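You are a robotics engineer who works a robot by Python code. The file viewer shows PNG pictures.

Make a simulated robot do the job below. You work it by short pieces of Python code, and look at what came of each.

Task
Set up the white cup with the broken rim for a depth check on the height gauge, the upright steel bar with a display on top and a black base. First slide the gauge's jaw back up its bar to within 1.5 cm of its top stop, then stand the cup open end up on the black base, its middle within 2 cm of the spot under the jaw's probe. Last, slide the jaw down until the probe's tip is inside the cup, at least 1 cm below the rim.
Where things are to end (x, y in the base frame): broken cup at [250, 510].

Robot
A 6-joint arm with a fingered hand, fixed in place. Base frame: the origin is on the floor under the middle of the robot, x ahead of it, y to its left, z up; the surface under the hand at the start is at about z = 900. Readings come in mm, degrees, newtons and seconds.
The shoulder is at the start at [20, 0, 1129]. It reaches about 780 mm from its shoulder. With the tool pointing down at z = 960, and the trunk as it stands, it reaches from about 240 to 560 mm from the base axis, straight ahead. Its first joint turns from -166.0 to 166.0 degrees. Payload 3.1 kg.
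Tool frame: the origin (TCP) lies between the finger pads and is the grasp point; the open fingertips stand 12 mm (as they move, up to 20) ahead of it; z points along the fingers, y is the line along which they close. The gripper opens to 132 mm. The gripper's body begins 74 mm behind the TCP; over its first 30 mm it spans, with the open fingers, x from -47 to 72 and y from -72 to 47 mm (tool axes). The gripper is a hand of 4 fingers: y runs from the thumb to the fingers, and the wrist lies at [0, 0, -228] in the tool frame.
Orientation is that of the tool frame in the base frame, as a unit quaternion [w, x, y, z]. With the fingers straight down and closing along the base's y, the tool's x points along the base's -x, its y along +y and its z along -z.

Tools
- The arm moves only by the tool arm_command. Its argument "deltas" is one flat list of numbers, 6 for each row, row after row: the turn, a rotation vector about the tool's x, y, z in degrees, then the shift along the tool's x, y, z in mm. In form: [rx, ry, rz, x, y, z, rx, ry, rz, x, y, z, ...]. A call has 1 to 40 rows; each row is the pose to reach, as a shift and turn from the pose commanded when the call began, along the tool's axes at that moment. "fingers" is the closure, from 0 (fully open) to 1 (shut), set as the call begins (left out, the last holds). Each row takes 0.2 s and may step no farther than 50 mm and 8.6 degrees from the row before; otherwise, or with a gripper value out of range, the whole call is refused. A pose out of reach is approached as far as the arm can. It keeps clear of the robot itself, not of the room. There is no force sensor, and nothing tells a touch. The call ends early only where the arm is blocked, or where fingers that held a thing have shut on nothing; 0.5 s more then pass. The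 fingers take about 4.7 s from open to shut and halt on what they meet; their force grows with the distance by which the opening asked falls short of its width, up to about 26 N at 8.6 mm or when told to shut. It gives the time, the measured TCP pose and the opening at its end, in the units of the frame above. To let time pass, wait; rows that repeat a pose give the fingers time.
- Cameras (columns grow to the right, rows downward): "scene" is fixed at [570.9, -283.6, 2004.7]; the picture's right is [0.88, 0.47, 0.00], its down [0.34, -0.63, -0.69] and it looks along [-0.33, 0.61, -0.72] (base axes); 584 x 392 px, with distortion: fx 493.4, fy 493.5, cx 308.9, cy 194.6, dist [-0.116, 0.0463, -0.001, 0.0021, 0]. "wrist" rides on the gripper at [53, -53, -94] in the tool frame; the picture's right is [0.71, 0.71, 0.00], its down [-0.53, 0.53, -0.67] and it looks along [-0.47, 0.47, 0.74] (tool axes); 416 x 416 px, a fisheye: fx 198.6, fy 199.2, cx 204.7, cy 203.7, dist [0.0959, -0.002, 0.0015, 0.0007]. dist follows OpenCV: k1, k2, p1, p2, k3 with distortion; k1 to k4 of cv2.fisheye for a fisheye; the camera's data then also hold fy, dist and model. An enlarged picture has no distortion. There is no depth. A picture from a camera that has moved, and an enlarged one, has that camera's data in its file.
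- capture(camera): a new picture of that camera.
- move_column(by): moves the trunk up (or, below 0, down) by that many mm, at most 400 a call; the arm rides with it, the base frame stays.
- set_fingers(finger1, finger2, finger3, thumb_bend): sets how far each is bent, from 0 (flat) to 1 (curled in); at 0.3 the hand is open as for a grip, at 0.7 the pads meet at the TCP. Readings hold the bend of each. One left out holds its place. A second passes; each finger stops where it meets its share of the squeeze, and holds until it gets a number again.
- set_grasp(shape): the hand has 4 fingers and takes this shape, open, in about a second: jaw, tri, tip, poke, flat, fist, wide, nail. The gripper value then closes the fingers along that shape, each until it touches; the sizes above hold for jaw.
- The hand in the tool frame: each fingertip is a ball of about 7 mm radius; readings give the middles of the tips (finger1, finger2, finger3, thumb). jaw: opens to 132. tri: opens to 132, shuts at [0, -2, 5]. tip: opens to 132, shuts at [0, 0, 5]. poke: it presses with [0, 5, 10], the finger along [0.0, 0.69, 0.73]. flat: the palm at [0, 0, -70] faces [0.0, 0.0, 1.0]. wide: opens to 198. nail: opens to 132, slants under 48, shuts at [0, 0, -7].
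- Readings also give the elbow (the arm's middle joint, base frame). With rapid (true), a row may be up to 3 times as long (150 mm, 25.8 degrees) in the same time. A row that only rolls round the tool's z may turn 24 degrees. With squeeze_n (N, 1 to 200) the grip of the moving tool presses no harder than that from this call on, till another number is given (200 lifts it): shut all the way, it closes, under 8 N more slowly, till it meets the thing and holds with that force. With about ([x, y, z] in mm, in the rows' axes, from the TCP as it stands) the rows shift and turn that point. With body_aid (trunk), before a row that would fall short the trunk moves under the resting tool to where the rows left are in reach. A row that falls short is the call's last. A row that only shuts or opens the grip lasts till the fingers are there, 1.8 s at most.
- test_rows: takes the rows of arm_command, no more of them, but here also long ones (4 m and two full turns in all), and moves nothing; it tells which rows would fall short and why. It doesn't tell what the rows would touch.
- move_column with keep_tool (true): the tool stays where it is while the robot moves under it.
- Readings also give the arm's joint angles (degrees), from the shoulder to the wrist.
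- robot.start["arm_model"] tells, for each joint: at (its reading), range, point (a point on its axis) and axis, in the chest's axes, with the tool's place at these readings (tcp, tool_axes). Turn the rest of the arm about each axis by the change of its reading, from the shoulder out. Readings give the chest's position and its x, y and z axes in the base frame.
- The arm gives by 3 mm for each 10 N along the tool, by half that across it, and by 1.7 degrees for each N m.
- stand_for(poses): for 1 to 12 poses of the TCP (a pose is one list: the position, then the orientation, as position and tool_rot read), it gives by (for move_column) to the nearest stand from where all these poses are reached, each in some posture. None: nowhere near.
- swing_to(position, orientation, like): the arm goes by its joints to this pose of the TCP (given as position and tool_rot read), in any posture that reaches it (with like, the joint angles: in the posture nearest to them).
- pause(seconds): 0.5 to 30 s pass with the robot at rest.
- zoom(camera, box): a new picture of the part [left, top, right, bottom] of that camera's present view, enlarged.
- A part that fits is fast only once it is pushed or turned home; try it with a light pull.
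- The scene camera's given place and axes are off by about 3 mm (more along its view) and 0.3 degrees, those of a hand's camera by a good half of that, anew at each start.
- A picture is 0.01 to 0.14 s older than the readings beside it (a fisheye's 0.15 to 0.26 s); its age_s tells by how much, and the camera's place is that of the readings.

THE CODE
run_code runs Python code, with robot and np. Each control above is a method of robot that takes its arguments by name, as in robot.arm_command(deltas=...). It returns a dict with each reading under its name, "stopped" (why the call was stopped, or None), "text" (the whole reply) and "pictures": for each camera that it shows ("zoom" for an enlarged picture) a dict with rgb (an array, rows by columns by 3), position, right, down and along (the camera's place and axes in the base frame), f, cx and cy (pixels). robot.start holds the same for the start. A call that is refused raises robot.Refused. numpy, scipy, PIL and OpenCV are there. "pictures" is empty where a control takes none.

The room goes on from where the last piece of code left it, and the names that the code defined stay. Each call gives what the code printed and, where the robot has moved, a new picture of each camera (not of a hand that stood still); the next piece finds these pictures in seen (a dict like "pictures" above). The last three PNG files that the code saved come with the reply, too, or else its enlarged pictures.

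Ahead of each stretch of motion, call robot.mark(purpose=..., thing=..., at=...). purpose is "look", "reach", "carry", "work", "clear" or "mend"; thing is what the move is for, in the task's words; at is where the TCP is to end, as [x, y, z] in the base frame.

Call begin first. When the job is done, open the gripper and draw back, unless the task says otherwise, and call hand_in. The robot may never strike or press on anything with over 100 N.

Request:
begin()

```text
The code runs in /workdir/runs/start0.
t: 0.0
position: [176.8, 362.2, 1262.2]
tool_rot: [0.001, 0.0, 1.0, -0.001]
finger_gap: 132.0
shape: jaw
bend: [0.3, 0.3, 0.3, 0.3]
fingertips: [[72.0, 0.0, 4.7], [-0.3, 71.7, 5.1], [-71.9, -0.4, 4.9], [-0.2, -73.2, 5.1]]
joint angles: [-66.6, 26.8, 0.0, 41.2, 0.0, 111.9, -23.4]
elbow: [80.9, 142.1, 1362.2]
trunk travel left (down, up): [-254.0, 131.0]
chest position: [0.4, 2.3, 1128.4]
chest axes: [[1.0, -0.0002, -0.0005], [0.0002, 1.0, -0.0017], [0.0005, 0.0017, 1.0]]
at 0 s; pictures: scene, wrist
```

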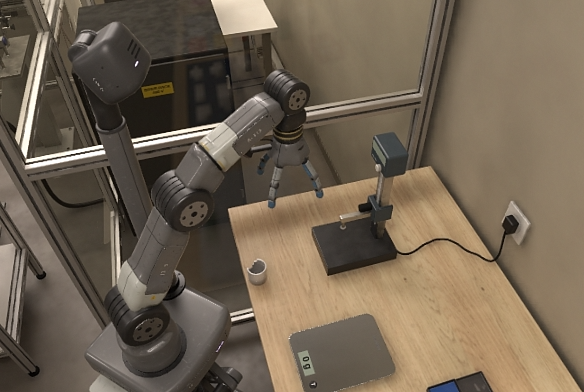

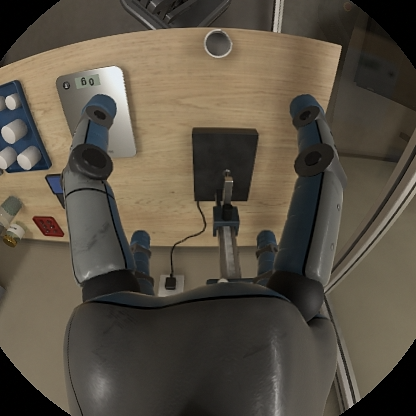

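```python
from PIL import Image
import json
S=robot.start
print({k:v for k,v in S.items() if k not in('pictures','text')})
for k,p in S['pictures'].items():
    print(k,{a:b for a,b in p.items() if a!='rgb'})
Z={}
Z['g']=robot.zoom(camera='scene',box=[300,120,440,285])['pictures']['zoom']
Z['c']=robot.zoom(camera='scene',box=[225,240,290,300])['pictures']['zoom']
Z['wg']=robot.zoom(camera='wrist',box=[160,115,300,300])['pictures']['zoom']
for k,p in Z.items():
    print(k,p['rgb'].shape,{a:b for a,b in p.items() if a!='rgb'})
    Image.fromarray(p['rgb']).save(k+'.png')
```

```text
{'stopped': None, 't': 0.0, 'position': [176.8, 362.2, 1262.2], 'tool_rot': [0.001, 0.0, 1.0, -0.001], 'finger_gap': 132.0, 'shape': 'jaw', 'bend': [0.3, 0.3, 0.3, 0.3], 'fingertips': [[72.0, 0.0, 4.7], [-0.3, 71.7, 5.1], [-71.9, -0.4, 4.9], [-0.2, -73.2, 5.1]], 'joint angles': [-66.6, 26.8, 0.0, 41.2, 0.0, 111.9, -23.4], 'elbow': [80.9, 142.1, 1362.2], 'trunk travel left (down, up)': [-254.0, 131.0], 'chest position': [0.4, 2.3, 1128.4], 'chest axes': [[1.0, -0.0002, -0.0005], [0.0002, 1.0, -0.0017], [0.0005, 0.0017, 1.0]], 'arm_model': {'at': [-66.58, 26.83, 0.0, 41.24, 0.01, 111.9, -23.4], 'range': [[-164.0, 164.0], [-84.0, 118.0], [0.0, 0.0], [2.0, 147.0], [-164.0, 164.0], [-115.0, 115.0], [-172.0, 172.0]], 'point': [[19.5, -1.7, -150.4], [19.4, -1.9, 0.7], [34.2, 32.1, 74.3], [80.5, 139.0, 230.9], [107.4, 201.0, 294.5], [175.1, 357.3, 363.5], [175.1, 357.5, 293.5]], 'axis': [[0.0005, 0.0017, -1.0], [-0.9176, 0.3975, 0.0002], [0.0, 0.0, 0.0], [-0.9176, 0.3975, 0.0002], [0.3685, 0.8506, 0.3752], [-0.9177, 0.3974, 0.0004], [0.0006, 0.0023, -1.0]], 'slides': [False, False, False, False, False, False, False], 'tcp': [175.2, 357.9, 135.6], 'tool_axes': [[-1.0, 0.0003, -0.0006], [0.0003, 1.0, 0.0023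], [0.0006, 0.0023, -1.0]]}}
scene {'position': array([ 570.9, -283.6, 2004.7]), 'right': array([0.8803, 0.4745, 0.    ]), 'down': array([ 0.3422, -0.6349, -0.6927]), 'along': array([-0.3287,  0.6098, -0.7212]), 'f': 493.4, 'cx': 308.9, 'cy': 194.6, 'fy': 493.5, 'dist': array([-0.116 ,  0.0463, -0.001 ,  0.0021,  0.    ]), 'model': 'radial', 'age_s': 0.023}
wrist {'position': array([ 121.9,  308.7, 1356.5]), 'right': array([-7.067e-01,  7.075e-01, -5.000e-04]), 'down': array([0.5272, 0.527 , 0.6666]), 'along': array([ 0.4719,  0.4708, -0.7454]), 'f': 198.6, 'cx': 204.7, 'cy': 203.7, 'fy': 199.2, 'dist': array([ 0.0959, -0.002 ,  0.0015,  0.0007]), 'model': 'fisheye', 'age_s': 0.227}
g (391, 584, 3) {'position': array([ 570.9, -283.6, 2004.7]), 'right': array([0.8803, 0.4745, 0.    ]), 'down': array([ 0.3422, -0.6349, -0.6927]), 'along': array([-0.3287,  0.6098, -0.7212]), 'f': 1158.9, 'cx': 146.9, 'cy': 176.6, 'age_s': 0.023}
c (391, 584, 3) {'position': array([ 570.9, -283.6, 2004.7]), 'right': array([0.8803, 0.4745, 0.    ]), 'down': array([ 0.3422, -0.6349, -0.6927]), 'along': array([-0.3287,  0.6098, -0.7212]), 'f': 3165.6, 'cx': 624.7, 'cy': -291.7, 'age_s': 0.023}
wg (416, 416, 3) {'position': array([ 121.9,  308.7, 1356.5]), 'right': array([-7.067e-01,  7.075e-01, -5.000e-04]), 'down': array([0.5272, 0.527 , 0.6666]), 'along': array([ 0.4719,  0.4708, -0.7454]), 'f': 399.6, 'cx': 148.1, 'cy': 198.2, 'age_s': 0.227}
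at 0 s; pictures: g.png, c.png, wg.png
```

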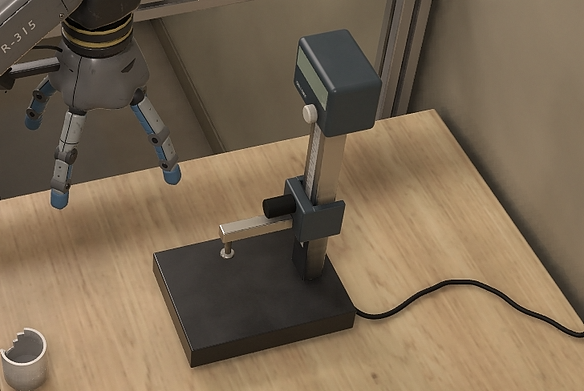

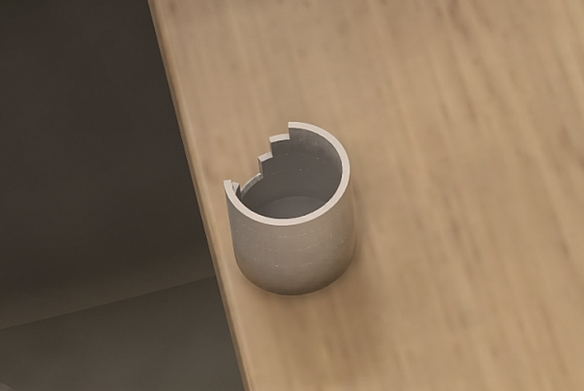

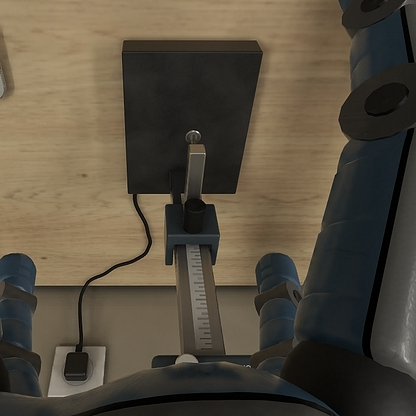

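```python
def zoom(cam,box,name,scale=2):
    p=robot.zoom(camera=cam,box=box)['pictures']['zoom']
    Z[name]=p
    im=Image.fromarray(p['rgb'])
    im=im.resize((im.width*scale,im.height*scale),Image.LANCZOS)
    im.save(name+'.png')
    print(name,p['rgb'].shape,p['f'],p['cx'],p['cy'])
    return p
zoom('scene',[330,185,410,245],'s1')
zoom('scene',[350,125,430,190],'s2')
zoom('wrist',[195,160,265,245],'w1');
```

```text
s1 (391, 584, 3) 3203.7 -106.3 62.2
s2 (391, 584, 3) 2951.1 -195.7 419.0
w1 (416, 416, 3) 942.1 83.2 213.8
at 0 s; pictures: s1.png, s2.png, w1.png
```

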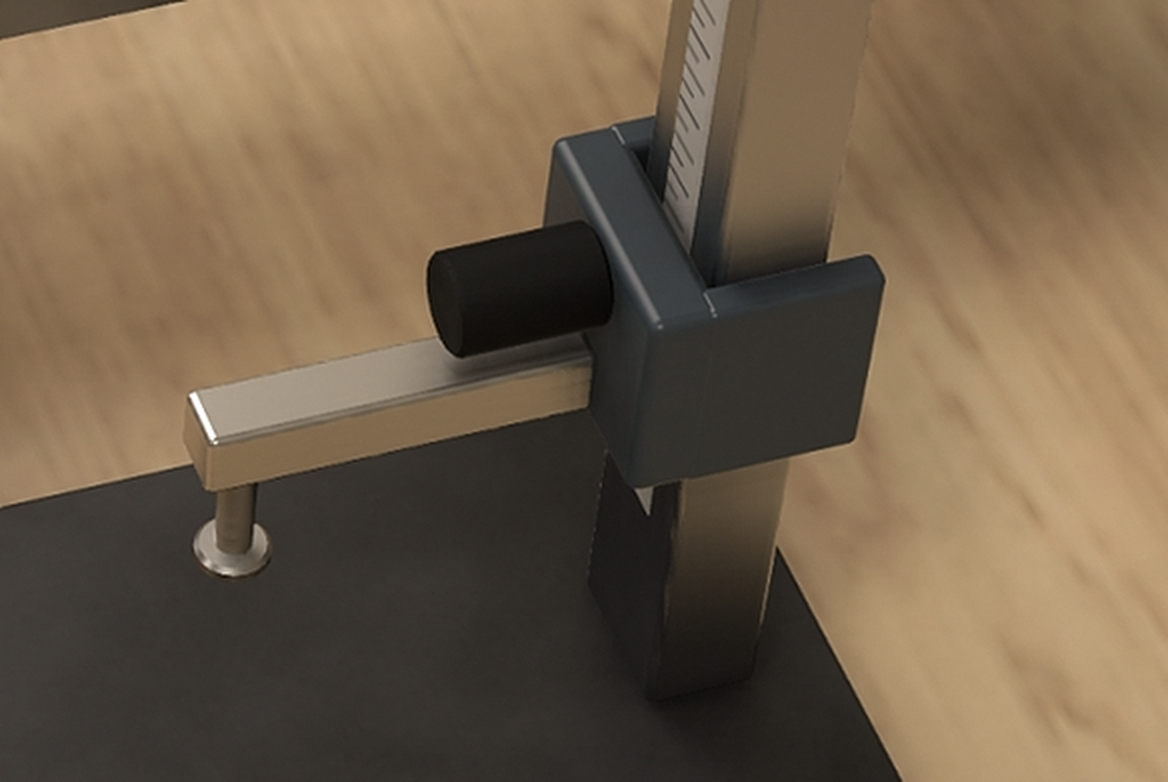

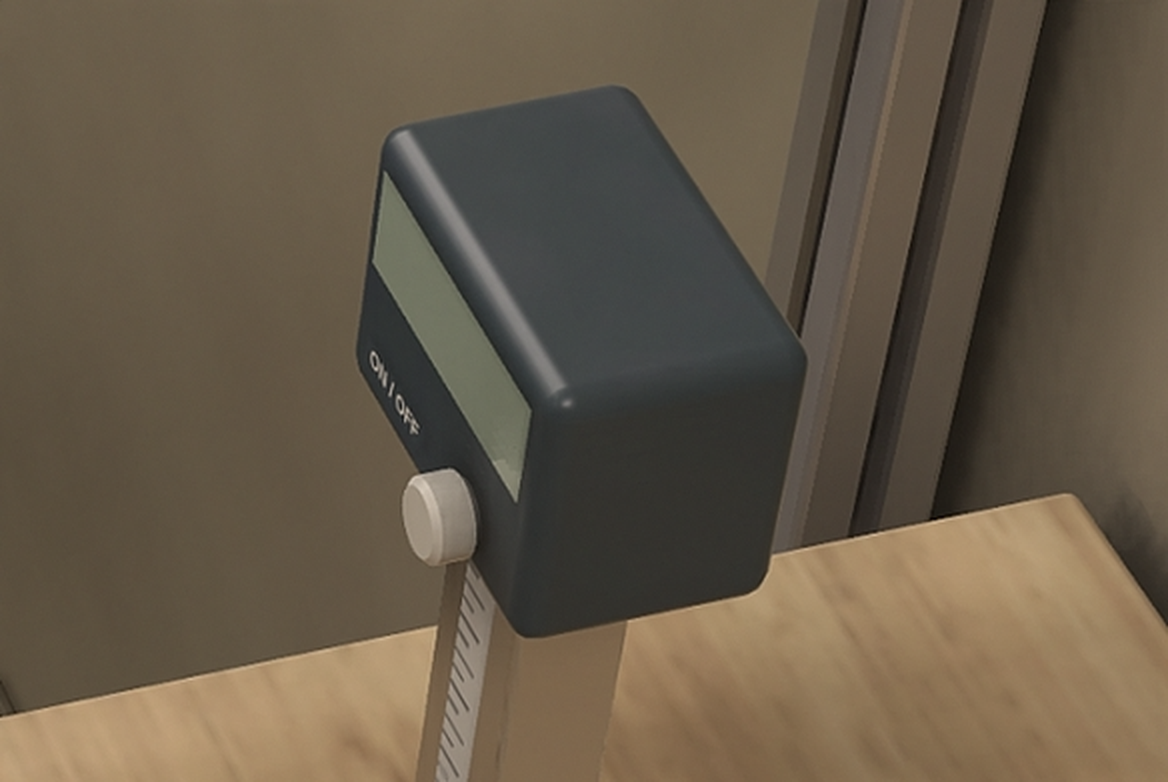

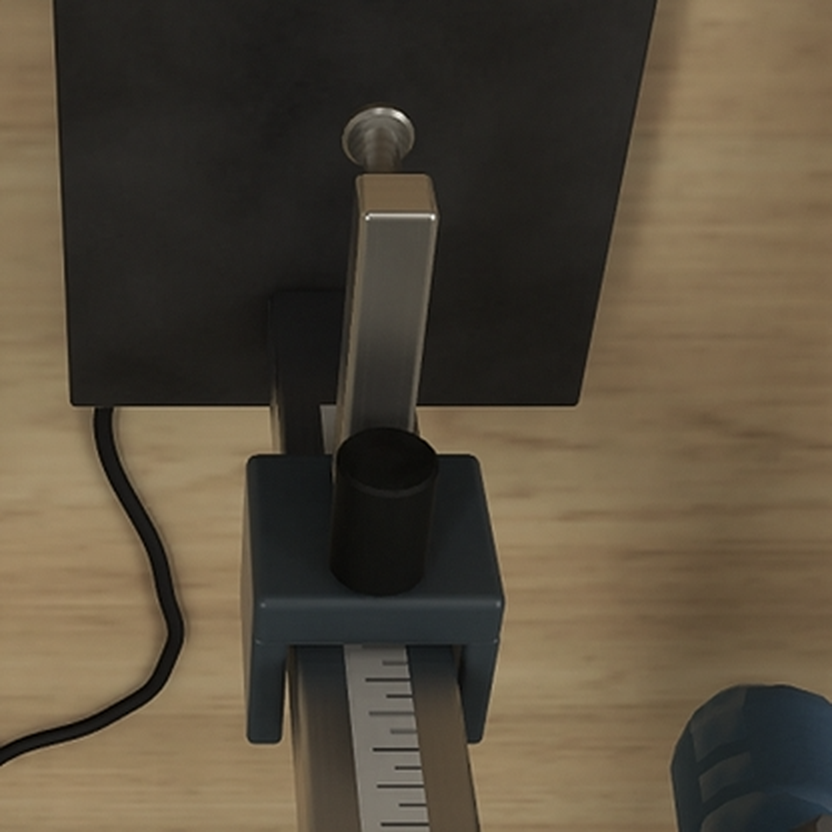

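```python
def ray(p,u,v,s=1):
    if s!=1:
        u=(u+0.5)/s-0.5; v=(v+0.5)/s-0.5
    d=np.array(p['along'])+np.array(p['right'])*(u-p['cx'])/p['f']+np.array(p['down'])*(v-p['cy'])/p['f']
    return np.array(p['position'],float),d/np.linalg.norm(d)
def tri(*rs):
    A=np.zeros((3,3));b=np.zeros(3)
    for o,d in rs:
        M=np.eye(3)-np.outer(d,d);A+=M;b+=M@o
    x=np.linalg.solve(A,b)
    return x.round(1),[round(float(np.linalg.norm(np.cross(x-o,d))),1) for o,d in rs]
def onz(r,z):
    o,d=r;return (o+d*(z-o[2])/d[2]).round(1)
def proj(p,X,s=1):
    d=np.array(X)-p['position']
    z=d@p['along']
    u=p['cx']+p['f']*(d@p['right'])/z; v=p['cy']+p['f']*(d@p['down'])/z
    return np.array([(u+.5)*s-.5,(v+.5)*s-.5]).T
s1,w1=Z['s1'],Z['w1']
pts={'probe disc':((232,549),(378,135)),
'arm top near(-)':((214,442),(367,216)),
'arm top far':((193,394),(433,216)),
'knob face':((446,304),(386,461)),
'slider top front near':((659,326),(263,603)),
'slider top front far':((561,144),(501,602)),
'slider bot front near':((632,486),(250,458)),
'slider top back near':((884,275),(249,741)),
'bar foot front near':((650,699),(270,294)),
}
for k,(a,b) in pts.items(): print(k,tri(ray(s1,*a,2),ray(w1,*b,2)))
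g,wg=Z['g'],Z['wg']
for k,(a,b) in {'base top front near':((191,350),(122,52)),'base top front far':((153,253),(263,52)),'base top back near':((355,311),(127,194)),'base bot front near':((191,367),(123,40))}.items(): print(k,tri(ray(g,*a),ray(wg,*b)))
zoom('wrist',[195,20,243,68],'wc')
zoom('wrist',[0,50,140,260],'wl')
zoom('scene',[235,250,280,292],'sc');
```

```text
probe disc (array([ 250.9,  502.6, 1002.6]), [1.1, 1.1])
arm top near(-) (array([ 249.4,  492.1, 1045.4]), [1.0, 1.0])
arm top far (array([ 240.1,  501.6, 1045.3]), [0.9, 0.9])
knob face (array([ 280.3,  531.4, 1064.3]), [1.0, 1.0])
slider top front near (array([ 322.2,  537.8, 1073.4]), [0.8, 0.8])
slider top front far (array([ 285.4,  574.7, 1073. ]), [1.0, 1.0])
slider bot front near (array([ 322.3,  535.7, 1027.7]), [1.1, 1.1])
slider top back near (array([ 356.3,  569.6, 1074.7]), [0.4, 0.4])
bar foot front near (array([327.6, 553.5, 943.3]), [1.1, 1.1])
base top front near (array([257.2, 404.5, 942. ]), [1.5, 1.5])
base top front far (array([153. , 509.4, 940.9]), [1.5, 1.5])
base top back near (array([397.6, 541.8, 943. ]), [1.9, 1.9])
base bot front near (array([257.7, 404.4, 908.9]), [1.0, 1.0])
wc (416, 416, 3) 1014.1 114.0 1194.6
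wl (416, 416, 3) 163.9 351.3 351.3
sc (391, 584, 3) 4520.4 766.3 -508.5
at 0 s; pictures: wc.png, wl.png, sc.png
```

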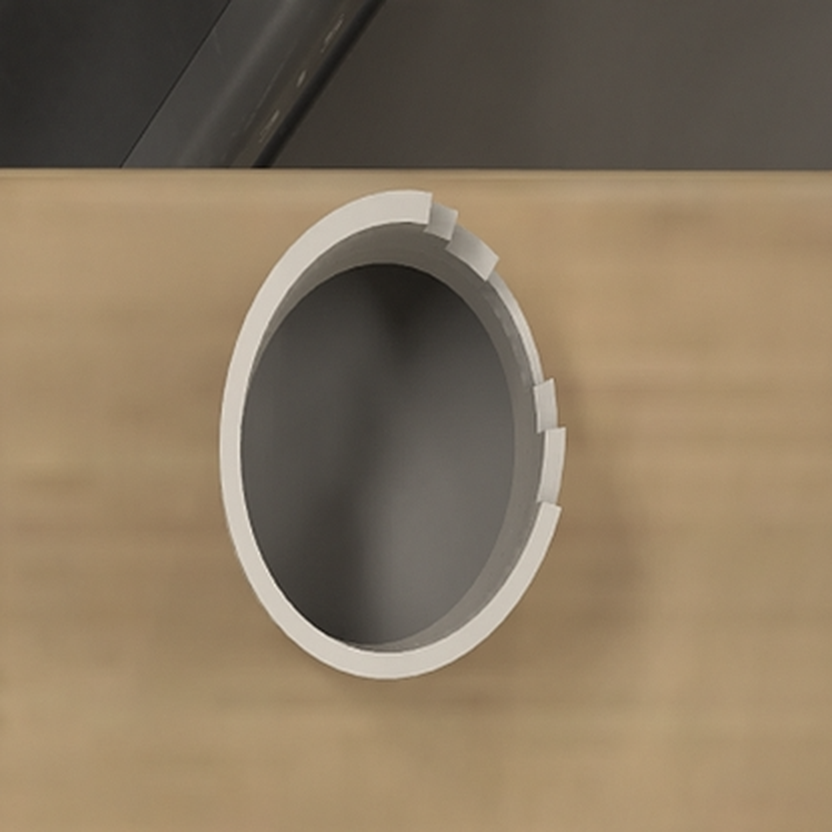

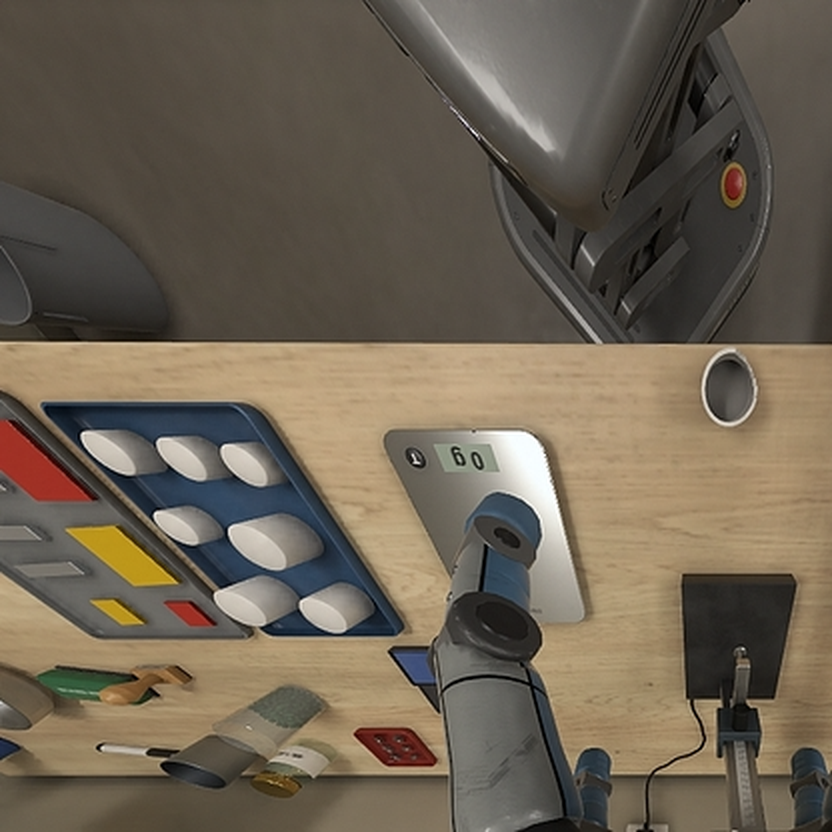

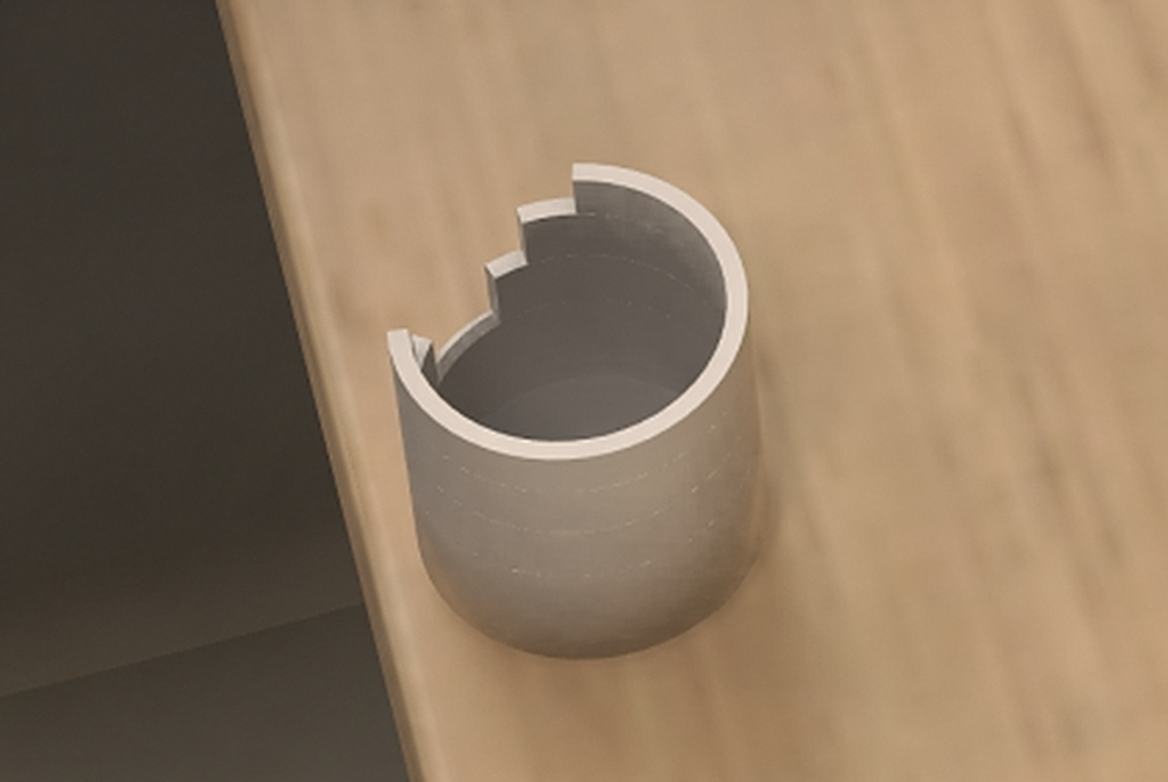

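```python
sc,wc,s2=Z['sc'],Z['wc'],Z['s2']
for k,(a,b) in {'rim end A out':((387,332),(432,193)),'rim end A in':((407,329),(429,224)),'rim end B out':((573,164),(561,510)),'rim end B in':((574,181),(541,502)),
 'step1 out':((517,208),(566,427)),'step2 out':((485,264),(553,378))}.items(): print(k,tri(ray(sc,*a,2),ray(wc,*b,2)))
from scipy.optimize import least_squares
def circ(P):
    P=np.array(P)[:,:2]
    r=least_squares(lambda c:np.linalg.norm(P-c[:2],axis=1)-c[2],[*P.mean(0),25]);return r.x.round(1),np.abs(r.fun).max().round(2)
ws=[(432,193),(380,191),(300,238),(243,330),(220,450),(240,570),(300,650),(385,680),(470,650),(530,580),(561,510)]
ss=[(387,332),(400,385),(450,432),(555,460),(650,437),(720,375),(748,295),(725,222),(660,176),(573,164)]
for z in (950,955,960,965): print(z,circ([onz(ray(wc,*a,2),z) for a in ws]),circ([onz(ray(sc,*a,2),z) for a in ss]))
bs=[(424,570),(450,615),(500,647),(580,660),(660,642),(720,600),(755,550)]
for z in (900,905,910,915): print('bot',z,circ([onz(ray(sc,*a,2),z) for a in bs]))
# gauge frame
a=np.array([1,1,0])/2**.5; b=np.array([-1,1,0])/2**.5
def G(X): return np.array([X@a,X@b,X[2]]).round(1)
for k,(p,q) in pts.items(): print(k,G(tri(ray(s1,*p,2),ray(w1,*q,2))[0]))
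def onb(r,bb):
    o,d=r;return o+d*(bb-o@b)/(d@b)
def ona(r,aa):
    o,d=r;return o+d*(aa-o@a)/(d@a)
for hw in (35,40,45,50):
    print(hw,'topfront near',G(onb(ray(s2,565,402,2),178.5-hw)),'far',G(onb(ray(s2,395,135,2),178.5+hw)),'bot front near',G(onb(ray(s2,525,637,2),178.5-hw)),'bot back near',G(onb(ray(s2,765,590,2),178.5-hw)))
print('bar', G(onb(ray(s1,650,699,2),160)),G(onb(ray(s1,752,677,2),160)),G(onb(ray(s2,520,640,2),160)),G(onb(ray(s2,627,622,2),160)))
```

```text
rim end A out (array([ 73.4, 299.9, 948.4]), [1.4, 1.4])
rim end A in (array([ 75.6, 301.8, 948.2]), [1.4, 1.4])
rim end B out (array([ 81. , 337.2, 948.7]), [1.5, 1.5])
rim end B in (array([ 82.7, 334.6, 948.8]), [1.4, 1.4])
step1 out (array([ 74.2, 331.5, 940.5]), [1.3, 1.3])
step2 out (array([ 71. , 326.5, 930.8]), [1.4, 1.4])
950 (array([ 95.4, 316. ,  25.5]), np.float64(0.36)) (array([ 93.2, 313.9,  25.7]), np.float64(0.59))
955 (array([ 95.7, 315.9,  25.2]), np.float64(0.35)) (array([ 95.4, 311. ,  25.6]), np.float64(0.53))
960 (array([ 96. , 315.8,  24.9]), np.float64(0.36)) (array([ 97.7, 308.2,  25.4]), np.float64(0.57))
965 (array([ 96.3, 315.7,  24.6]), np.float64(0.34)) (array([100. , 305.4,  25.3]), np.float64(0.48))
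bot 900 (array([ 92.8, 313. ,  25.3]), np.float64(0.29))
bot 905 (array([ 94.9, 310.3,  25.3]), np.float64(0.31))
bot 910 (array([ 97.1, 307.6,  25.1]), np.float64(0.31))
bot 915 (array([ 99.3, 304.9,  25. ]), np.float64(0.31))
probe disc [ 532.8  178.  1002.6]
arm top near(-) [ 524.3  171.6 1045.4]
arm top far [ 524.5  184.9 1045.3]
knob face [ 574.   177.6 1064.3]
slider top front near [ 608.1  152.5 1073.4]
slider top front far [ 608.2  204.6 1073. ]
slider bot front near [ 606.7  150.9 1027.7]
slider top back near [ 654.7  150.8 1074.7]
bar foot front near [623.  159.7 943.3]
35 topfront near [ 616.3  143.5 1255. ] far [ 608.7  213.5 1266.8] bot front near [ 615.6  143.5 1193.1] bot back near [ 667.3  143.5 1191.8]
40 topfront near [ 613.5  138.5 1260.1] far [ 611.2  218.5 1262.3] bot front near [ 612.8  138.5 1198.6] bot back near [ 664.2  138.5 1197.2]
45 topfront near [ 610.8  133.5 1265.1] far [ 613.6  223.5 1257.8] bot front near [ 610.1  133.5 1204. ] bot back near [ 661.1  133.5 1202.6]
50 topfront near [ 608.   128.5 1270.1] far [ 616.1  228.5 1253.3] bot front near [ 607.3  128.5 1209.4] bot back near [ 658.   128.5 1208.1]
bar [622.7 160.  941.7] [646.1 160.  940.8] [ 623.7  160.  1174.7] [ 647.2  160.  1173.2]
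at 0 s; pictures: none, as the robot has not moved
```

```python
zoom('scene',[245,110,335,215],'h1')
zoom('scene',[240,60,340,160],'h2')
zoom('wrist',[195,225,265,300],'w2');
```

```text
h1 (391, 584, 3) 1831.4 362.7 315.4
h2 (391, 584, 3) 1905.1 366.2 524.9
w2 (416, 416, 3) 996.5 69.4 -107.1
at 0 s; pictures: h1.png, h2.png, w2.png
```

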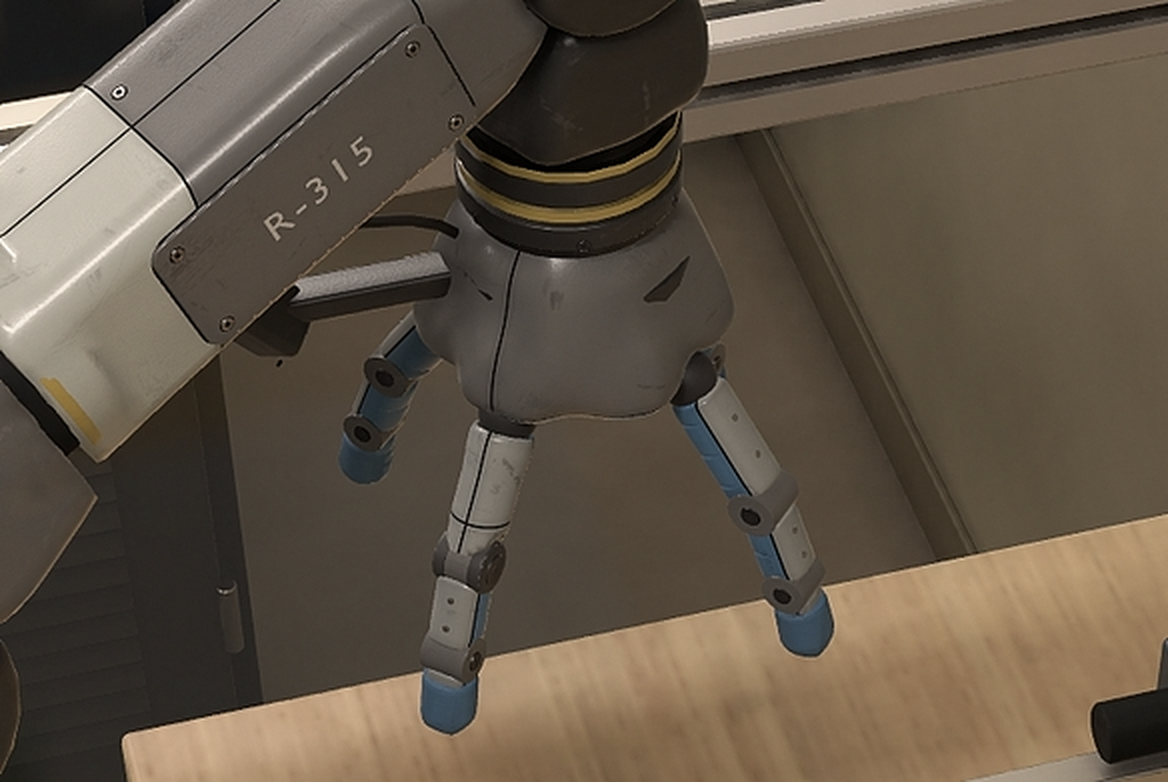

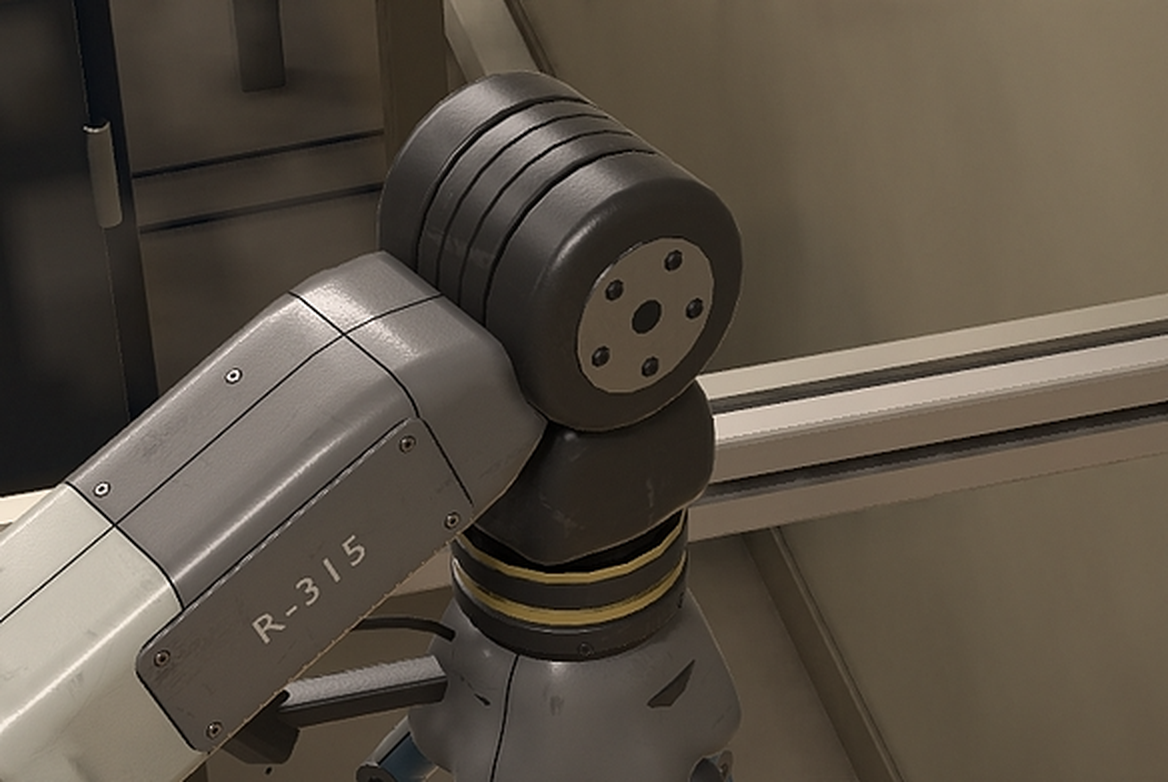

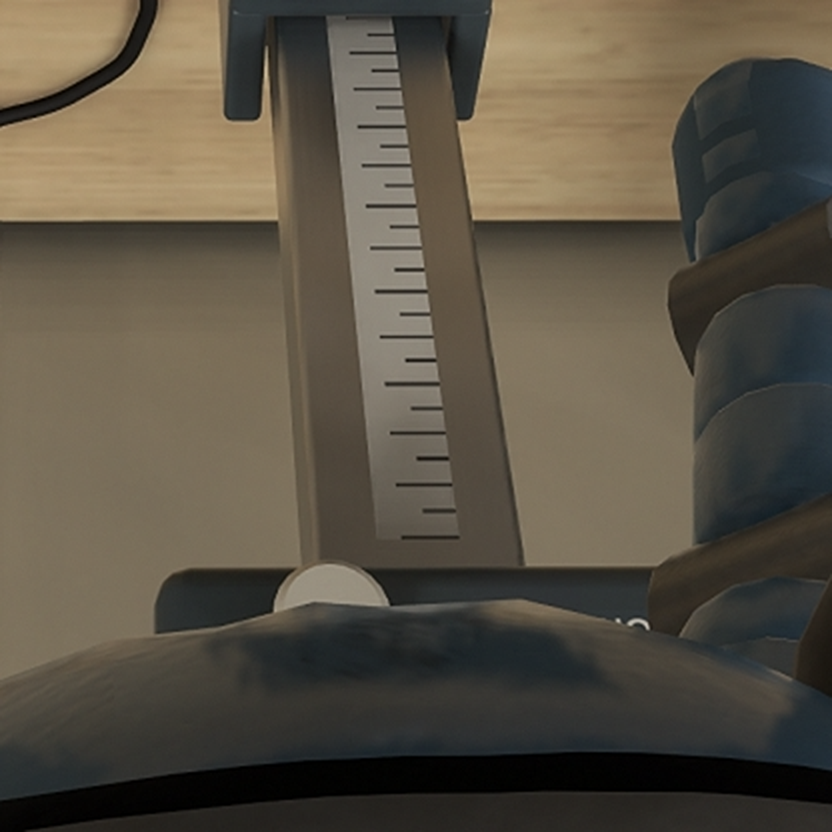

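```python
h1,w2=Z['h1'],Z['w2']
T0=np.array(S['position'])
def ony(r,y):
    o,d=r;return o+d*(y-o[1])/d[1]
for k,(p,dy) in {'base':((692,377),0),'j2':((750,517),-10),'j3':((781,597),-9),'tip':((806,632),0)}.items():
    print(k,(ony(ray(h1,*p,2),362.2+dy)-T0).round(1))
print('tips proj',proj(h1,T0+[72,0,-5],2),proj(h1,T0+[0,-73,-5],2),proj(h1,T0+[-72,0,-5],2))
print('button',G(tri(ray(s2,423,519,2),ray(w2,331,612,2))[0]))
print('head bottom front near',G(tri(ray(s2,518,632,2),ray(w2,165,572,2))[0]))
for v in (537,484,433,384,337,291,248,206,165,126,89,52): print(G(ona(ray(w2,420,v,2),623)),end=' ')
print()
print('head bottom edge',[G(ona(ray(w2,450,568,2),aa)) for aa in (607,610,613)])
print('scale bottom',G(ona(ray(w1,328,405,2),623)),G(ona(ray(s1,649,514,2),623)))
print('knob L/R',G(ona(ray(w1,335,463,2),574)),G(ona(ray(w1,438,463,2),574)),'top/bot',G(ona(ray(w1,386,428,2),574)),G(ona(ray(w1,386,497,2),574)),'root top',G(ona(ray(w1,378,595,2),607)))
print('arm end bottom',G(ona(ray(w1,395,174,2),523.5)),G(ona(ray(s1,210,489,2),523.5)))
print('disc',G(onz(ray(w1,342,135,2),1002)),G(onz(ray(w1,415,135,2),1002)))
```

```text
base [35.5 -0.  73.2]
j2 [ 58.9 -10.   39.5]
j3 [68.3 -9.  11.8]
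tip [71.9 -0.  -8.8]
tips proj [806.60257055 622.66894794] [455.55184534 700.60828436] [375.59017462 456.86433451]
button [ 598.7  160.6 1214.6]
head bottom front near [ 609.7  136.  1203.1]
[ 623.   179.2 1190.3] [ 623.   180.2 1180.7] [ 623.   181.2 1171. ] [ 623.   182.2 1161.3] [ 623.   183.2 1151.6] [ 623.   184.2 1141.8] [ 623.   185.2 1132.2] [ 623.   186.2 1122.5] [ 623.   187.3 1112.7] [ 623.   188.3 1102.9] [ 623.   189.3 1093.4] [ 623.   190.3 1083.5] 
head bottom edge [array([ 607. ,  181. , 1203.8]), array([ 610. ,  181.5, 1202.3]), array([ 613. ,  182. , 1200.8])]
scale bottom [623.  173.1 991.4] [623.  173.1 987.2]
knob L/R [ 574.   167.1 1066.1] [ 574.   188.8 1066.1] top/bot [ 574.   178.8 1055.1] [ 574.   176.9 1076.4] root top [ 607.   178.  1073.1]
arm end bottom [ 523.5  178.6 1033.3] [ 523.5  171.2 1030.6]
disc [ 534.4  170.6 1002. ] [ 534.4  186.7 1002. ]
at 0 s; pictures: none, as the robot has not moved
```

```python
from scipy.spatial.transform import Rotation as Rot, Slerp
AM=S['arm_model']; CH=np.array(S['chest position']); CA=np.array(S['chest axes']).T
def fk(q,dz=0):
    R=np.eye(3);t=np.zeros(3)
    for i in range(7):
        ax=np.array(AM['axis'][i])
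        if not ax.any(): continue
        Ri=Rot.from_rotvec(ax/np.linalg.norm(ax)*np.radians(q[i]-AM['at'][i])).as_matrix();p=np.array(AM['point'][i])
        t=t+R@(p-Ri@p);R=R@Ri
    return CH+[0,0,dz]+CA@(R@np.array(AM['tcp'])+t),CA@R@np.array(AM['tool_axes']).T
def ik(P,R,q0,dz=0):
    idx=[0,1,3,4,5,6]
    def f(x):
        q=np.zeros(7);q[idx]=x;p,r=fk(q,dz)
        return np.r_[p-P,200*Rot.from_matrix(r.T@R).as_rotvec()]
    s=least_squares(f,np.array(q0)[idx]);q=np.zeros(7);q[idx]=s.x;return q,np.abs(s.fun).max()
def W(aa,bb,z): return a*aa+b*bb+np.array([0,0,z])
def ori(yaw,tilt,roll=0):
    # tilt from straight down toward azimuth yaw; roll 0: camera on the lower/back side
    R0=np.array([[-1,0,0],[0,1,0],[0,0,-1.]])
    return Rot.from_euler('z',yaw-45,degrees=True).as_matrix()@Rot.from_rotvec(-b*np.radians(tilt)).as_matrix()@R0@Rot.from_euler('z',roll,degrees=True).as_matrix()
def quat(R): q=Rot.from_matrix(R).as_quat();return [q[3],q[0],q[1],q[2]]
def mat(q): return Rot.from_quat([q[1],q[2],q[3],q[0]]).as_matrix()
def sim(way,q,dz=0):
    for (P0,R0),(P1,R1) in zip(way[:-1],way[1:]):
        sl=Slerp([0,1],Rot.from_matrix([R0,R1]));Q=[]
        for t in np.linspace(0,1,15)[1:]:
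            q,e=ik(P0+(P1-P0)*t,sl(t).as_matrix(),q,dz);Q.append(q)
        Q=np.array(Q);print(G(P1),q.round(0),round(e,1),'j5',Q[:,4].min().round(),Q[:,4].max().round(),'j6',Q[:,5].min().round(),'j7',Q[:,6].min().round(),Q[:,6].max().round())
for roll in (0,90,-90):
  for dz in (0,):
    print('roll',roll,dz,'cam dir',G(ori(45,80,roll)@np.array([53,-53,0])))
    Rk=ori(45,80,roll);Rc=ori(60,25,roll);Rp=ori(45,25,roll)
    C=np.array([95,315,926.])-12*Rc[:,2];Pp=W(533,178,968)-12*Rp[:,2]
    way=[(T0,mat(S['tool_rot'])),(W(500,178,1085),Rk),(W(573,178,1066),Rk),(W(573,178,1184),Rk),(W(490,178,1195),Rk),(C-70*Rc[:,2],Rc),(C,Rc),(C+[0,0,65],Rc),(Pp+[0,0,10],Rp),(Pp,Rp),(W(440,178,1060),Rp),(W(490,178,1195),Rk),(W(573,178,1184),Rk),(W(573,178,1035),Rk)]
    sim(way,S['joint angles'],dz)
```

```text
roll 0 0 cam dir [-13.   -0.  -73.8]
[ 500.  178. 1085.] [ -81.   31.    0.  122. -137.   58.  116.] 0.0 j5 -137.0 -2.0 j6 28.0 j7 -23.0 116.0
[ 573.  178. 1066.] [ -75.   42.    0.  105. -141.   52.  114.] 0.0 j5 -141.0 -137.0 j6 52.0 j7 114.0 116.0
[ 573.  178. 1184.] [ -75.   26.    0.  102. -128.   38.   96.] 0.0 j5 -141.0 -128.0 j6 38.0 j7 96.0 114.0
[ 490.  178. 1195.] [ -82.   13.    0.  119. -123.   46.   96.] 0.0 j5 -128.0 -123.0 j6 39.0 j7 96.0 96.0
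[ 256.4  146.6 1000.3] [-87.  -4.   0. 148. -40.  18.  19.] 0.0 j5 -121.0 -40.0 j6 18.0 j7 19.0 94.0
[285.  154.3 936.9] [ -84.   15.    0.  145. -107.   10.   84.] 0.0 j5 -107.0 -43.0 j6 10.0 j7 21.0 84.0
[ 285.   154.3 1001.9] [-84.   1.   0. 142. -35.  17.  11.] 0.0 j5 -100.0 -35.0 j6 10.0 j7 11.0 77.0
[527.9 178.  988.9] [-70.  43.   0.  79. -17.  37.  -9.] 0.0 j5 -34.0 -17.0 j6 17.0 j7 -9.0 9.0
[527.9 178.  978.9] [-70.  44.   0.  79. -18.  35.  -8.] 0.0 j5 -18.0 -17.0 j6 35.0 j7 -8.0 -8.0
[ 440.  178. 1060.] [-75.  21.   0.  99. -19.  40.  -2.] 0.0 j5 -19.0 -18.0 j6 35.0 j7 -7.0 -2.0
[ 490.  178. 1195.] [ -82.   13.    0.  119. -123.   46.   96.] 0.0 j5 -123.0 -25.0 j6 28.0 j7 3.0 96.0
[ 573.  178. 1184.] [ -75.   26.    0.  102. -128.   38.   96.] 0.0 j5 -128.0 -124.0 j6 38.0 j7 96.0 96.0
[ 573.  178. 1035.] [ -75.   47.    0.  104. -143.   55.  118.] 0.0 j5 -143.0 -130.0 j6 40.0 j7 98.0 118.0
roll 90 0 cam dir [-0. 75. -0.]
[ 500.  178. 1085.] [ -81.   31.    0.  122. -137.   58.  206.] 0.0 j5 -145.0 9.0 j6 4.0 j7 -19.0 206.0
[ 573.  178. 1066.] [ -75.   42.    0.  105. -141.   52.  204.] 0.0 j5 -141.0 -137.0 j6 52.0 j7 204.0 206.0
[ 573.  178. 1184.] [ -75.   26.    0.  102. -128.   38.  186.] 0.0 j5 -141.0 -128.0 j6 38.0 j7 186.0 204.0
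[ 490.  178. 1195.] [ -82.   13.    0.  119. -123.   46.  186.] 0.0 j5 -128.0 -123.0 j6 39.0 j7 186.0 186.0
[ 256.4  146.6 1000.3] [-87.  -4.   0. 148. -40.  18. 109.] 0.0 j5 -121.0 -40.0 j6 18.0 j7 109.0 184.0
[285.  154.3 936.9] [ -84.   15.    0.  145. -107.   10.  174.] 0.0 j5 -107.0 -43.0 j6 10.0 j7 111.0 174.0
[ 285.   154.3 1001.9] [-84.   1.   0. 142. -35.  17. 101.] 0.0 j5 -100.0 -35.0 j6 10.0 j7 101.0 167.0
[527.9 178.  988.9] [-70.  43.   0.  79. -17.  37.  81.] 0.0 j5 -34.0 -17.0 j6 17.0 j7 81.0 99.0
[527.9 178.  978.9] [-70.  44.   0.  79. -18.  35.  82.] 0.0 j5 -18.0 -17.0 j6 35.0 j7 82.0 82.0
[ 440.  178. 1060.] [-75.  21.   0.  99. -19.  40.  88.] 0.0 j5 -19.0 -18.0 j6 35.0 j7 83.0 88.0
[ 490.  178. 1195.] [ -82.   13.    0.  119. -123.   46.  186.] 0.0 j5 -123.0 -25.0 j6 28.0 j7 93.0 186.0
[ 573.  178. 1184.] [ -75.   26.    0.  102. -128.   38.  186.] 0.0 j5 -128.0 -124.0 j6 38.0 j7 186.0 186.0
[ 573.  178. 1035.] [ -75.   47.    0.  104. -143.   55.  208.] 0.0 j5 -143.0 -130.0 j6 40.0 j7 188.0 208.0
roll -90 0 cam dir [ -0. -75.  -0.]
[ 500.  178. 1085.] [ -81.   31.    0.  122. -137.   58.   26.] 0.0 j5 -137.0 -6.0 j6 47.0 j7 -31.0 26.0
[ 573.  178. 1066.] [ -75.   42.    0.  105. -141.   52.   24.] 0.0 j5 -141.0 -137.0 j6 52.0 j7 24.0 26.0
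[ 573.  178. 1184.] [ -75.   26.    0.  102. -128.   38.    6.] 0.0 j5 -141.0 -128.0 j6 38.0 j7 6.0 24.0
[ 490.  178. 1195.] [ -82.   13.    0.  119. -123.   46.    6.] 0.0 j5 -128.0 -123.0 j6 39.0 j7 6.0 6.0
[ 256.4  146.6 1000.3] [-87.  -4.   0. 148. -40.  18. -71.] 0.0 j5 -121.0 -40.0 j6 18.0 j7 -71.0 4.0
[285.  154.3 936.9] [ -84.   15.    0.  145. -107.   10.   -6.] 0.0 j5 -107.0 -43.0 j6 10.0 j7 -69.0 -6.0
[ 285.   154.3 1001.9] [-84.   1.   0. 142. -35.  17. -79.] 0.0 j5 -100.0 -35.0 j6 10.0 j7 -79.0 -13.0
[527.9 178.  988.9] [-70.  43.   0.  79. -17.  37. -99.] 0.0 j5 -34.0 -17.0 j6 17.0 j7 -99.0 -81.0
[527.9 178.  978.9] [-70.  44.   0.  79. -18.  35. -98.] 0.0 j5 -18.0 -17.0 j6 35.0 j7 -98.0 -98.0
[ 440.  178. 1060.] [-75.  21.   0.  99. -19.  40. -92.] 0.0 j5 -19.0 -18.0 j6 35.0 j7 -97.0 -92.0
[ 490.  178. 1195.] [ -82.   13.    0.  119. -123.   46.    6.] 0.0 j5 -123.0 -25.0 j6 28.0 j7 -87.0 6.0
[ 573.  178. 1184.] [ -75.   26.    0.  102. -128.   38.    6.] 0.0 j5 -128.0 -124.0 j6 38.0 j7 6.0 6.0
[ 573.  178. 1035.] [ -75.   47.    0.  104. -143.   55.   28.] 0.0 j5 -143.0 -130.0 j6 40.0 j7 8.0 28.0
at 0 s; pictures: none, as the robot has not moved
```

```python
from scipy.interpolate import CubicSpline, PchipInterpolator
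cmdP=T0.copy(); cmdR=mat(S['tool_rot']); last=S
def path(way,v=30,w=7,nmin=2,ease=True):
    Ps=np.array([cmdP]+[p for p,r in way]);Rs=Rot.from_matrix([cmdR]+[r for p,r in way])
    c=[max(np.linalg.norm(Ps[i+1]-Ps[i])/v,np.degrees((Rs[i].inv()*Rs[i+1]).magnitude())/w,1e-3) for i in range(len(way))]
    s=np.r_[0,np.cumsum(c)]
    f=PchipInterpolator(s,Ps);sl=Slerp(s,Rs)
    n=max(nmin,int(np.ceil(s[-1]))+(2 if ease else 0))
    wt=np.ones(n)
    if ease and n>=4: wt[0]=wt[-1]=.35;wt[1]=wt[-2]=.72
    ts=np.minimum(np.cumsum(wt)/wt.sum()*s[-1],s[-1])
    return [(f(t),sl(t).as_matrix()) for t in ts]
def rows(ps):
    out=[]
    for P,R in ps: out+=list(Rot.from_matrix(cmdR.T@R).as_rotvec(degrees=True))+list(cmdR.T@(P-cmdP))
    return [round(float(x),3) for x in out]
def rep(r):
    P=np.array(r['position']);R=mat(r['tool_rot'])
    print('t',r['t'],'stopped',r['stopped'],'pos',P,'G',G(P),'err',G(P-cmdP),'rot err',Rot.from_matrix(R@cmdR.T).as_rotvec(degrees=True).round(2),'gap',r['finger_gap'],r['bend'],r['joint angles'],r.get('trunk travel left (down, up)'))
    print(' tips',[G(P+R@np.array(t)).tolist() for t in r['fingertips']],r['fingertips'])
def go(ps,**k):
    global cmdP,cmdR,last
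    r=robot.arm_command(deltas=rows(ps),**k);last=r
    cmdP,cmdR=np.array(ps[-1][0]),ps[-1][1]
    rep(r)
    if r['stopped']: print(r['text'])
    return r
Rk=ori(45,80,-90);Rc=ori(10,25,-90);Rp=ori(38,25,-90)
C=np.array([95,315,926.])-12*Rc[:,2];Pp=W(533,178,968)-12*Rp[:,2]
way=[(T0,mat(S['tool_rot'])),(W(500,178,1085),Rk),(W(573,178,1066),Rk),(W(573,178,1184),Rk),(W(490,178,1195),Rk),(C-70*Rc[:,2],Rc),(C,Rc),(C+[0,0,65],Rc),(Pp+[0,0,10],Rp),(Pp,Rp),(W(440,178,1060),Rp),(W(490,178,1195),Rk),(W(573,178,1184),Rk),(W(573,178,1035),Rk)]
sim(way,S['joint angles'])
ps=path([(W(490,178,1090),Rk),(W(535,178,1074),Rk)])
print(len(ps));print(robot.test_rows(deltas=rows(ps))['text'])
for P,R in ps: print(G(P),G(P-228*R[:,2]))
print(robot.test_rows(deltas=rows(way[1:10]))['text'])
```

```text
[ 500.  178. 1085.] [ -81.   31.    0.  122. -137.   58.   26.] 0.0 j5 -137.0 -6.0 j6 47.0 j7 -31.0 26.0
[ 573.  178. 1066.] [ -75.   42.    0.  105. -141.   52.   24.] 0.0 j5 -141.0 -137.0 j6 52.0 j7 24.0 26.0
[ 573.  178. 1184.] [ -75.   26.    0.  102. -128.   38.    6.] 0.0 j5 -141.0 -128.0 j6 38.0 j7 6.0 24.0
[ 490.  178. 1195.] [ -82.   13.    0.  119. -123.   46.    6.] 0.0 j5 -128.0 -123.0 j6 39.0 j7 6.0 6.0
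[ 261.5  175.4 1000.3] [-100.   13.    0.  126.  -35.   47.  -19.] 0.0 j5 -115.0 -35.0 j6 46.0 j7 -19.0 2.0
[285.8 158.5 936.9] [-95.  24.   0. 128. -47.  35.  -9.] 0.0 j5 -47.0 -36.0 j6 35.0 j7 -18.0 -9.0
[ 285.8  158.5 1001.9] [-95.  13.   0. 126. -36.  45. -23.] 0.0 j5 -46.0 -36.0 j6 36.0 j7 -23.0 -10.0
[528.  178.6 988.9] [-71.  44.   0.  76. -21.  40. -88.] 0.0 j5 -37.0 -21.0 j6 37.0 j7 -88.0 -27.0
[528.  178.6 978.9] [-71.  45.   0.  77. -22.  39. -87.] 0.0 j5 -22.0 -21.0 j6 39.0 j7 -88.0 -87.0
[ 440.  178. 1060.] [-77.  22.   0.  97. -23.  43. -82.] 0.0 j5 -23.0 -22.0 j6 39.0 j7 -87.0 -82.0
[ 490.  178. 1195.] [ -82.   13.    0.  119. -123.   46.    6.] 0.0 j5 -123.0 -28.0 j6 32.0 j7 -78.0 6.0
[ 573.  178. 1184.] [ -75.   26.    0.  102. -128.   38.    6.] 0.0 j5 -128.0 -124.0 j6 38.0 j7 6.0 6.0
[ 573.  178. 1035.] [ -75.   47.    0.  104. -143.   55.   28.] 0.0 j5 -143.0 -130.0 j6 40.0 j7 8.0 28.0
20
every row is in reach
fingertips at the last pose, as now bent (base frame): [[284.0, 464.0, 1024.0], [212.0, 536.0, 1024.0], [225.0, 549.0, 1124.0], [298.0, 476.0, 1125.0]]
[ 381.2  131.1 1258.4] [ 375.9  136.9 1486.3]
[ 381.6  131.4 1250.6] [ 365.1  147.2 1477.5]
[ 383.   132.2 1239.9] [ 350.   160.8 1463.6]
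[ 385.3  133.5 1229.2] [ 335.1  173.3 1448. ]
[ 388.4  135.2 1218.5] [ 320.7  184.5 1430.6]
[ 392.3  137.3 1208. ] [ 306.9  194.2 1411.6]
[ 397.   139.8 1197.4] [ 294.   202.3 1391. ]
[ 402.5  142.6 1187. ] [ 282.2  208.7 1369.1]
[ 408.8  145.7 1176.5] [ 271.8  213.2 1345.9]
[ 415.8  149.  1166.2] [ 263.   215.8 1321.7]
[ 423.6  152.6 1155.8] [ 256.   216.5 1296.6]
[ 432.   156.3 1145.6] [ 251.   215.3 1270.9]
[ 441.2  160.2 1135.3] [ 248.1  212.3 1244.9]
[ 451.   164.1 1125.1] [ 247.6  207.4 1218.6]
[ 461.5  168.1 1114.9] [ 249.6  200.8 1192.4]
[ 472.6  172.1 1104.8] [ 254.1  192.6 1166.4]
[ 484.4  176.2 1094.6] [ 261.3  182.9 1141. ]
[ 501.2  179.  1084.6] [ 276.6  179.  1124.2]
[ 523.9  178.3 1077.5] [ 299.4  178.3 1117. ]
[ 535.  178. 1074.] [ 310.5  178.  1113.6]
would fall short: row 5, 6, 7, 8 (row 5: the arm would meet the robot's body; short by 186.0 mm and 41.0 degrees; another posture of the arm reaches the last pose; with body_aid the robot looks for a place from which the rows are in reach)
fingertips at the last pose, as now bent (base frame): [[242.0, 432.0, 954.0], [179.0, 512.0, 954.0], [252.0, 568.0, 997.0], [316.0, 488.0, 997.0]]
at 0 s; pictures: scene, wrist
```

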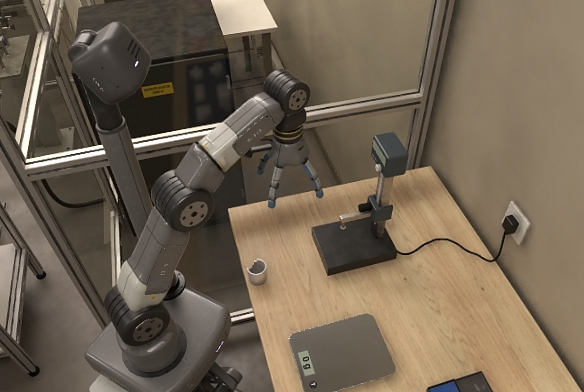

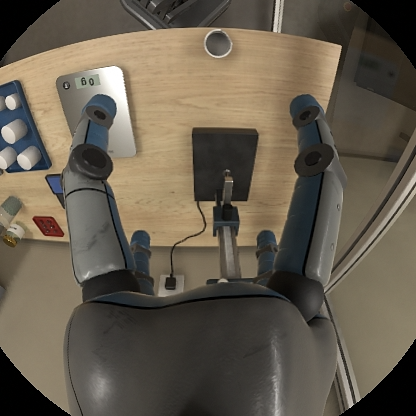

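```python
pre=way[1:5]
def tst(w):
    return robot.test_rows(deltas=rows(w))['text'].split('\n')[0]
for yaw in (-5,10,30,45,60,75):
    Rc=ori(yaw,25,-90);C=np.array([95,315,926.])-12*Rc[:,2]
    print(yaw,'direct',tst(pre+[(C-60*Rc[:,2],Rc),(C,Rc),(C+[0,0,65],Rc),(Pp+[0,0,10],Rp)]))
    print(yaw,'via',tst(pre+[(W(400,170,1060),ori((yaw+45)/2,28,-90)),(C+[0,0,55],Rc),(C,Rc),(C+[0,0,65],Rc),(Pp+[0,0,10],Rp)]))
```

```text
-5 direct would fall short: row 5, 6, 7, 8 (row 5: the arm would meet the robot's body; short by 197.0 mm and 49.0 degrees; another posture of the arm reaches the last pose; with body_aid the robot looks for a place from which the rows are in reach)
-5 via would fall short: row 6, 7, 8 (row 6: the arm would meet the robot's body; short by 22.0 mm and 4.0 degrees; another posture of the arm reaches the last pose; with body_aid the robot looks for a place from which the rows are in reach)
10 direct would fall short: row 5, 6, 7 (row 5: the arm would meet the robot's body; short by 184.0 mm and 40.0 degrees; another posture of the arm reaches the last pose; with body_aid the robot looks for a place from which the rows are in reach)
10 via would fall short: row 6, 7, 8 (row 6: the arm would meet the robot's body; short by 16.0 mm and 2.0 degrees; another posture of the arm reaches the last pose; with body_aid the robot looks for a place from which the rows are in reach)
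30 direct would fall short: row 5, 6, 7 (row 5: the arm would meet the robot's body; short by 123.0 mm and 24.0 degrees; another posture of the arm reaches the last pose; with body_aid the robot looks for a place from which the rows are in reach)
30 via would fall short: row 7 (row 7: the arm would meet the robot's body; short by 23.0 mm and 0.0 degrees; another posture of the arm reaches the last pose; with body_aid the robot looks for a place from which the rows are in reach)
45 direct every row is in reach
45 via every row is in reach
60 direct would fall short: row 5 (row 5: joint 3 at its end (1 is at the shoulder); short by 11.0 mm and 2.0 degrees; another posture of the arm reaches the last pose; with body_aid the robot looks for a place from which the rows are in reach)
60 via every row is in reach
75 direct would fall short: row 5, 6, 7, 8 (row 5: joint 3 at its end (1 is at the shoulder); short by 42.0 mm and 9.0 degrees; another posture of the arm reaches the last pose; with body_aid the robot looks for a place from which the rows are in reach)
75 via would fall short: row 7 (row 7: joint 3 at its end (1 is at the shoulder); short by 24.0 mm and 0.0 degrees; another posture of the arm reaches the last pose; with body_aid the robot looks for a place from which the rows are in reach)
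at 0 s; pictures: scene, wrist
```

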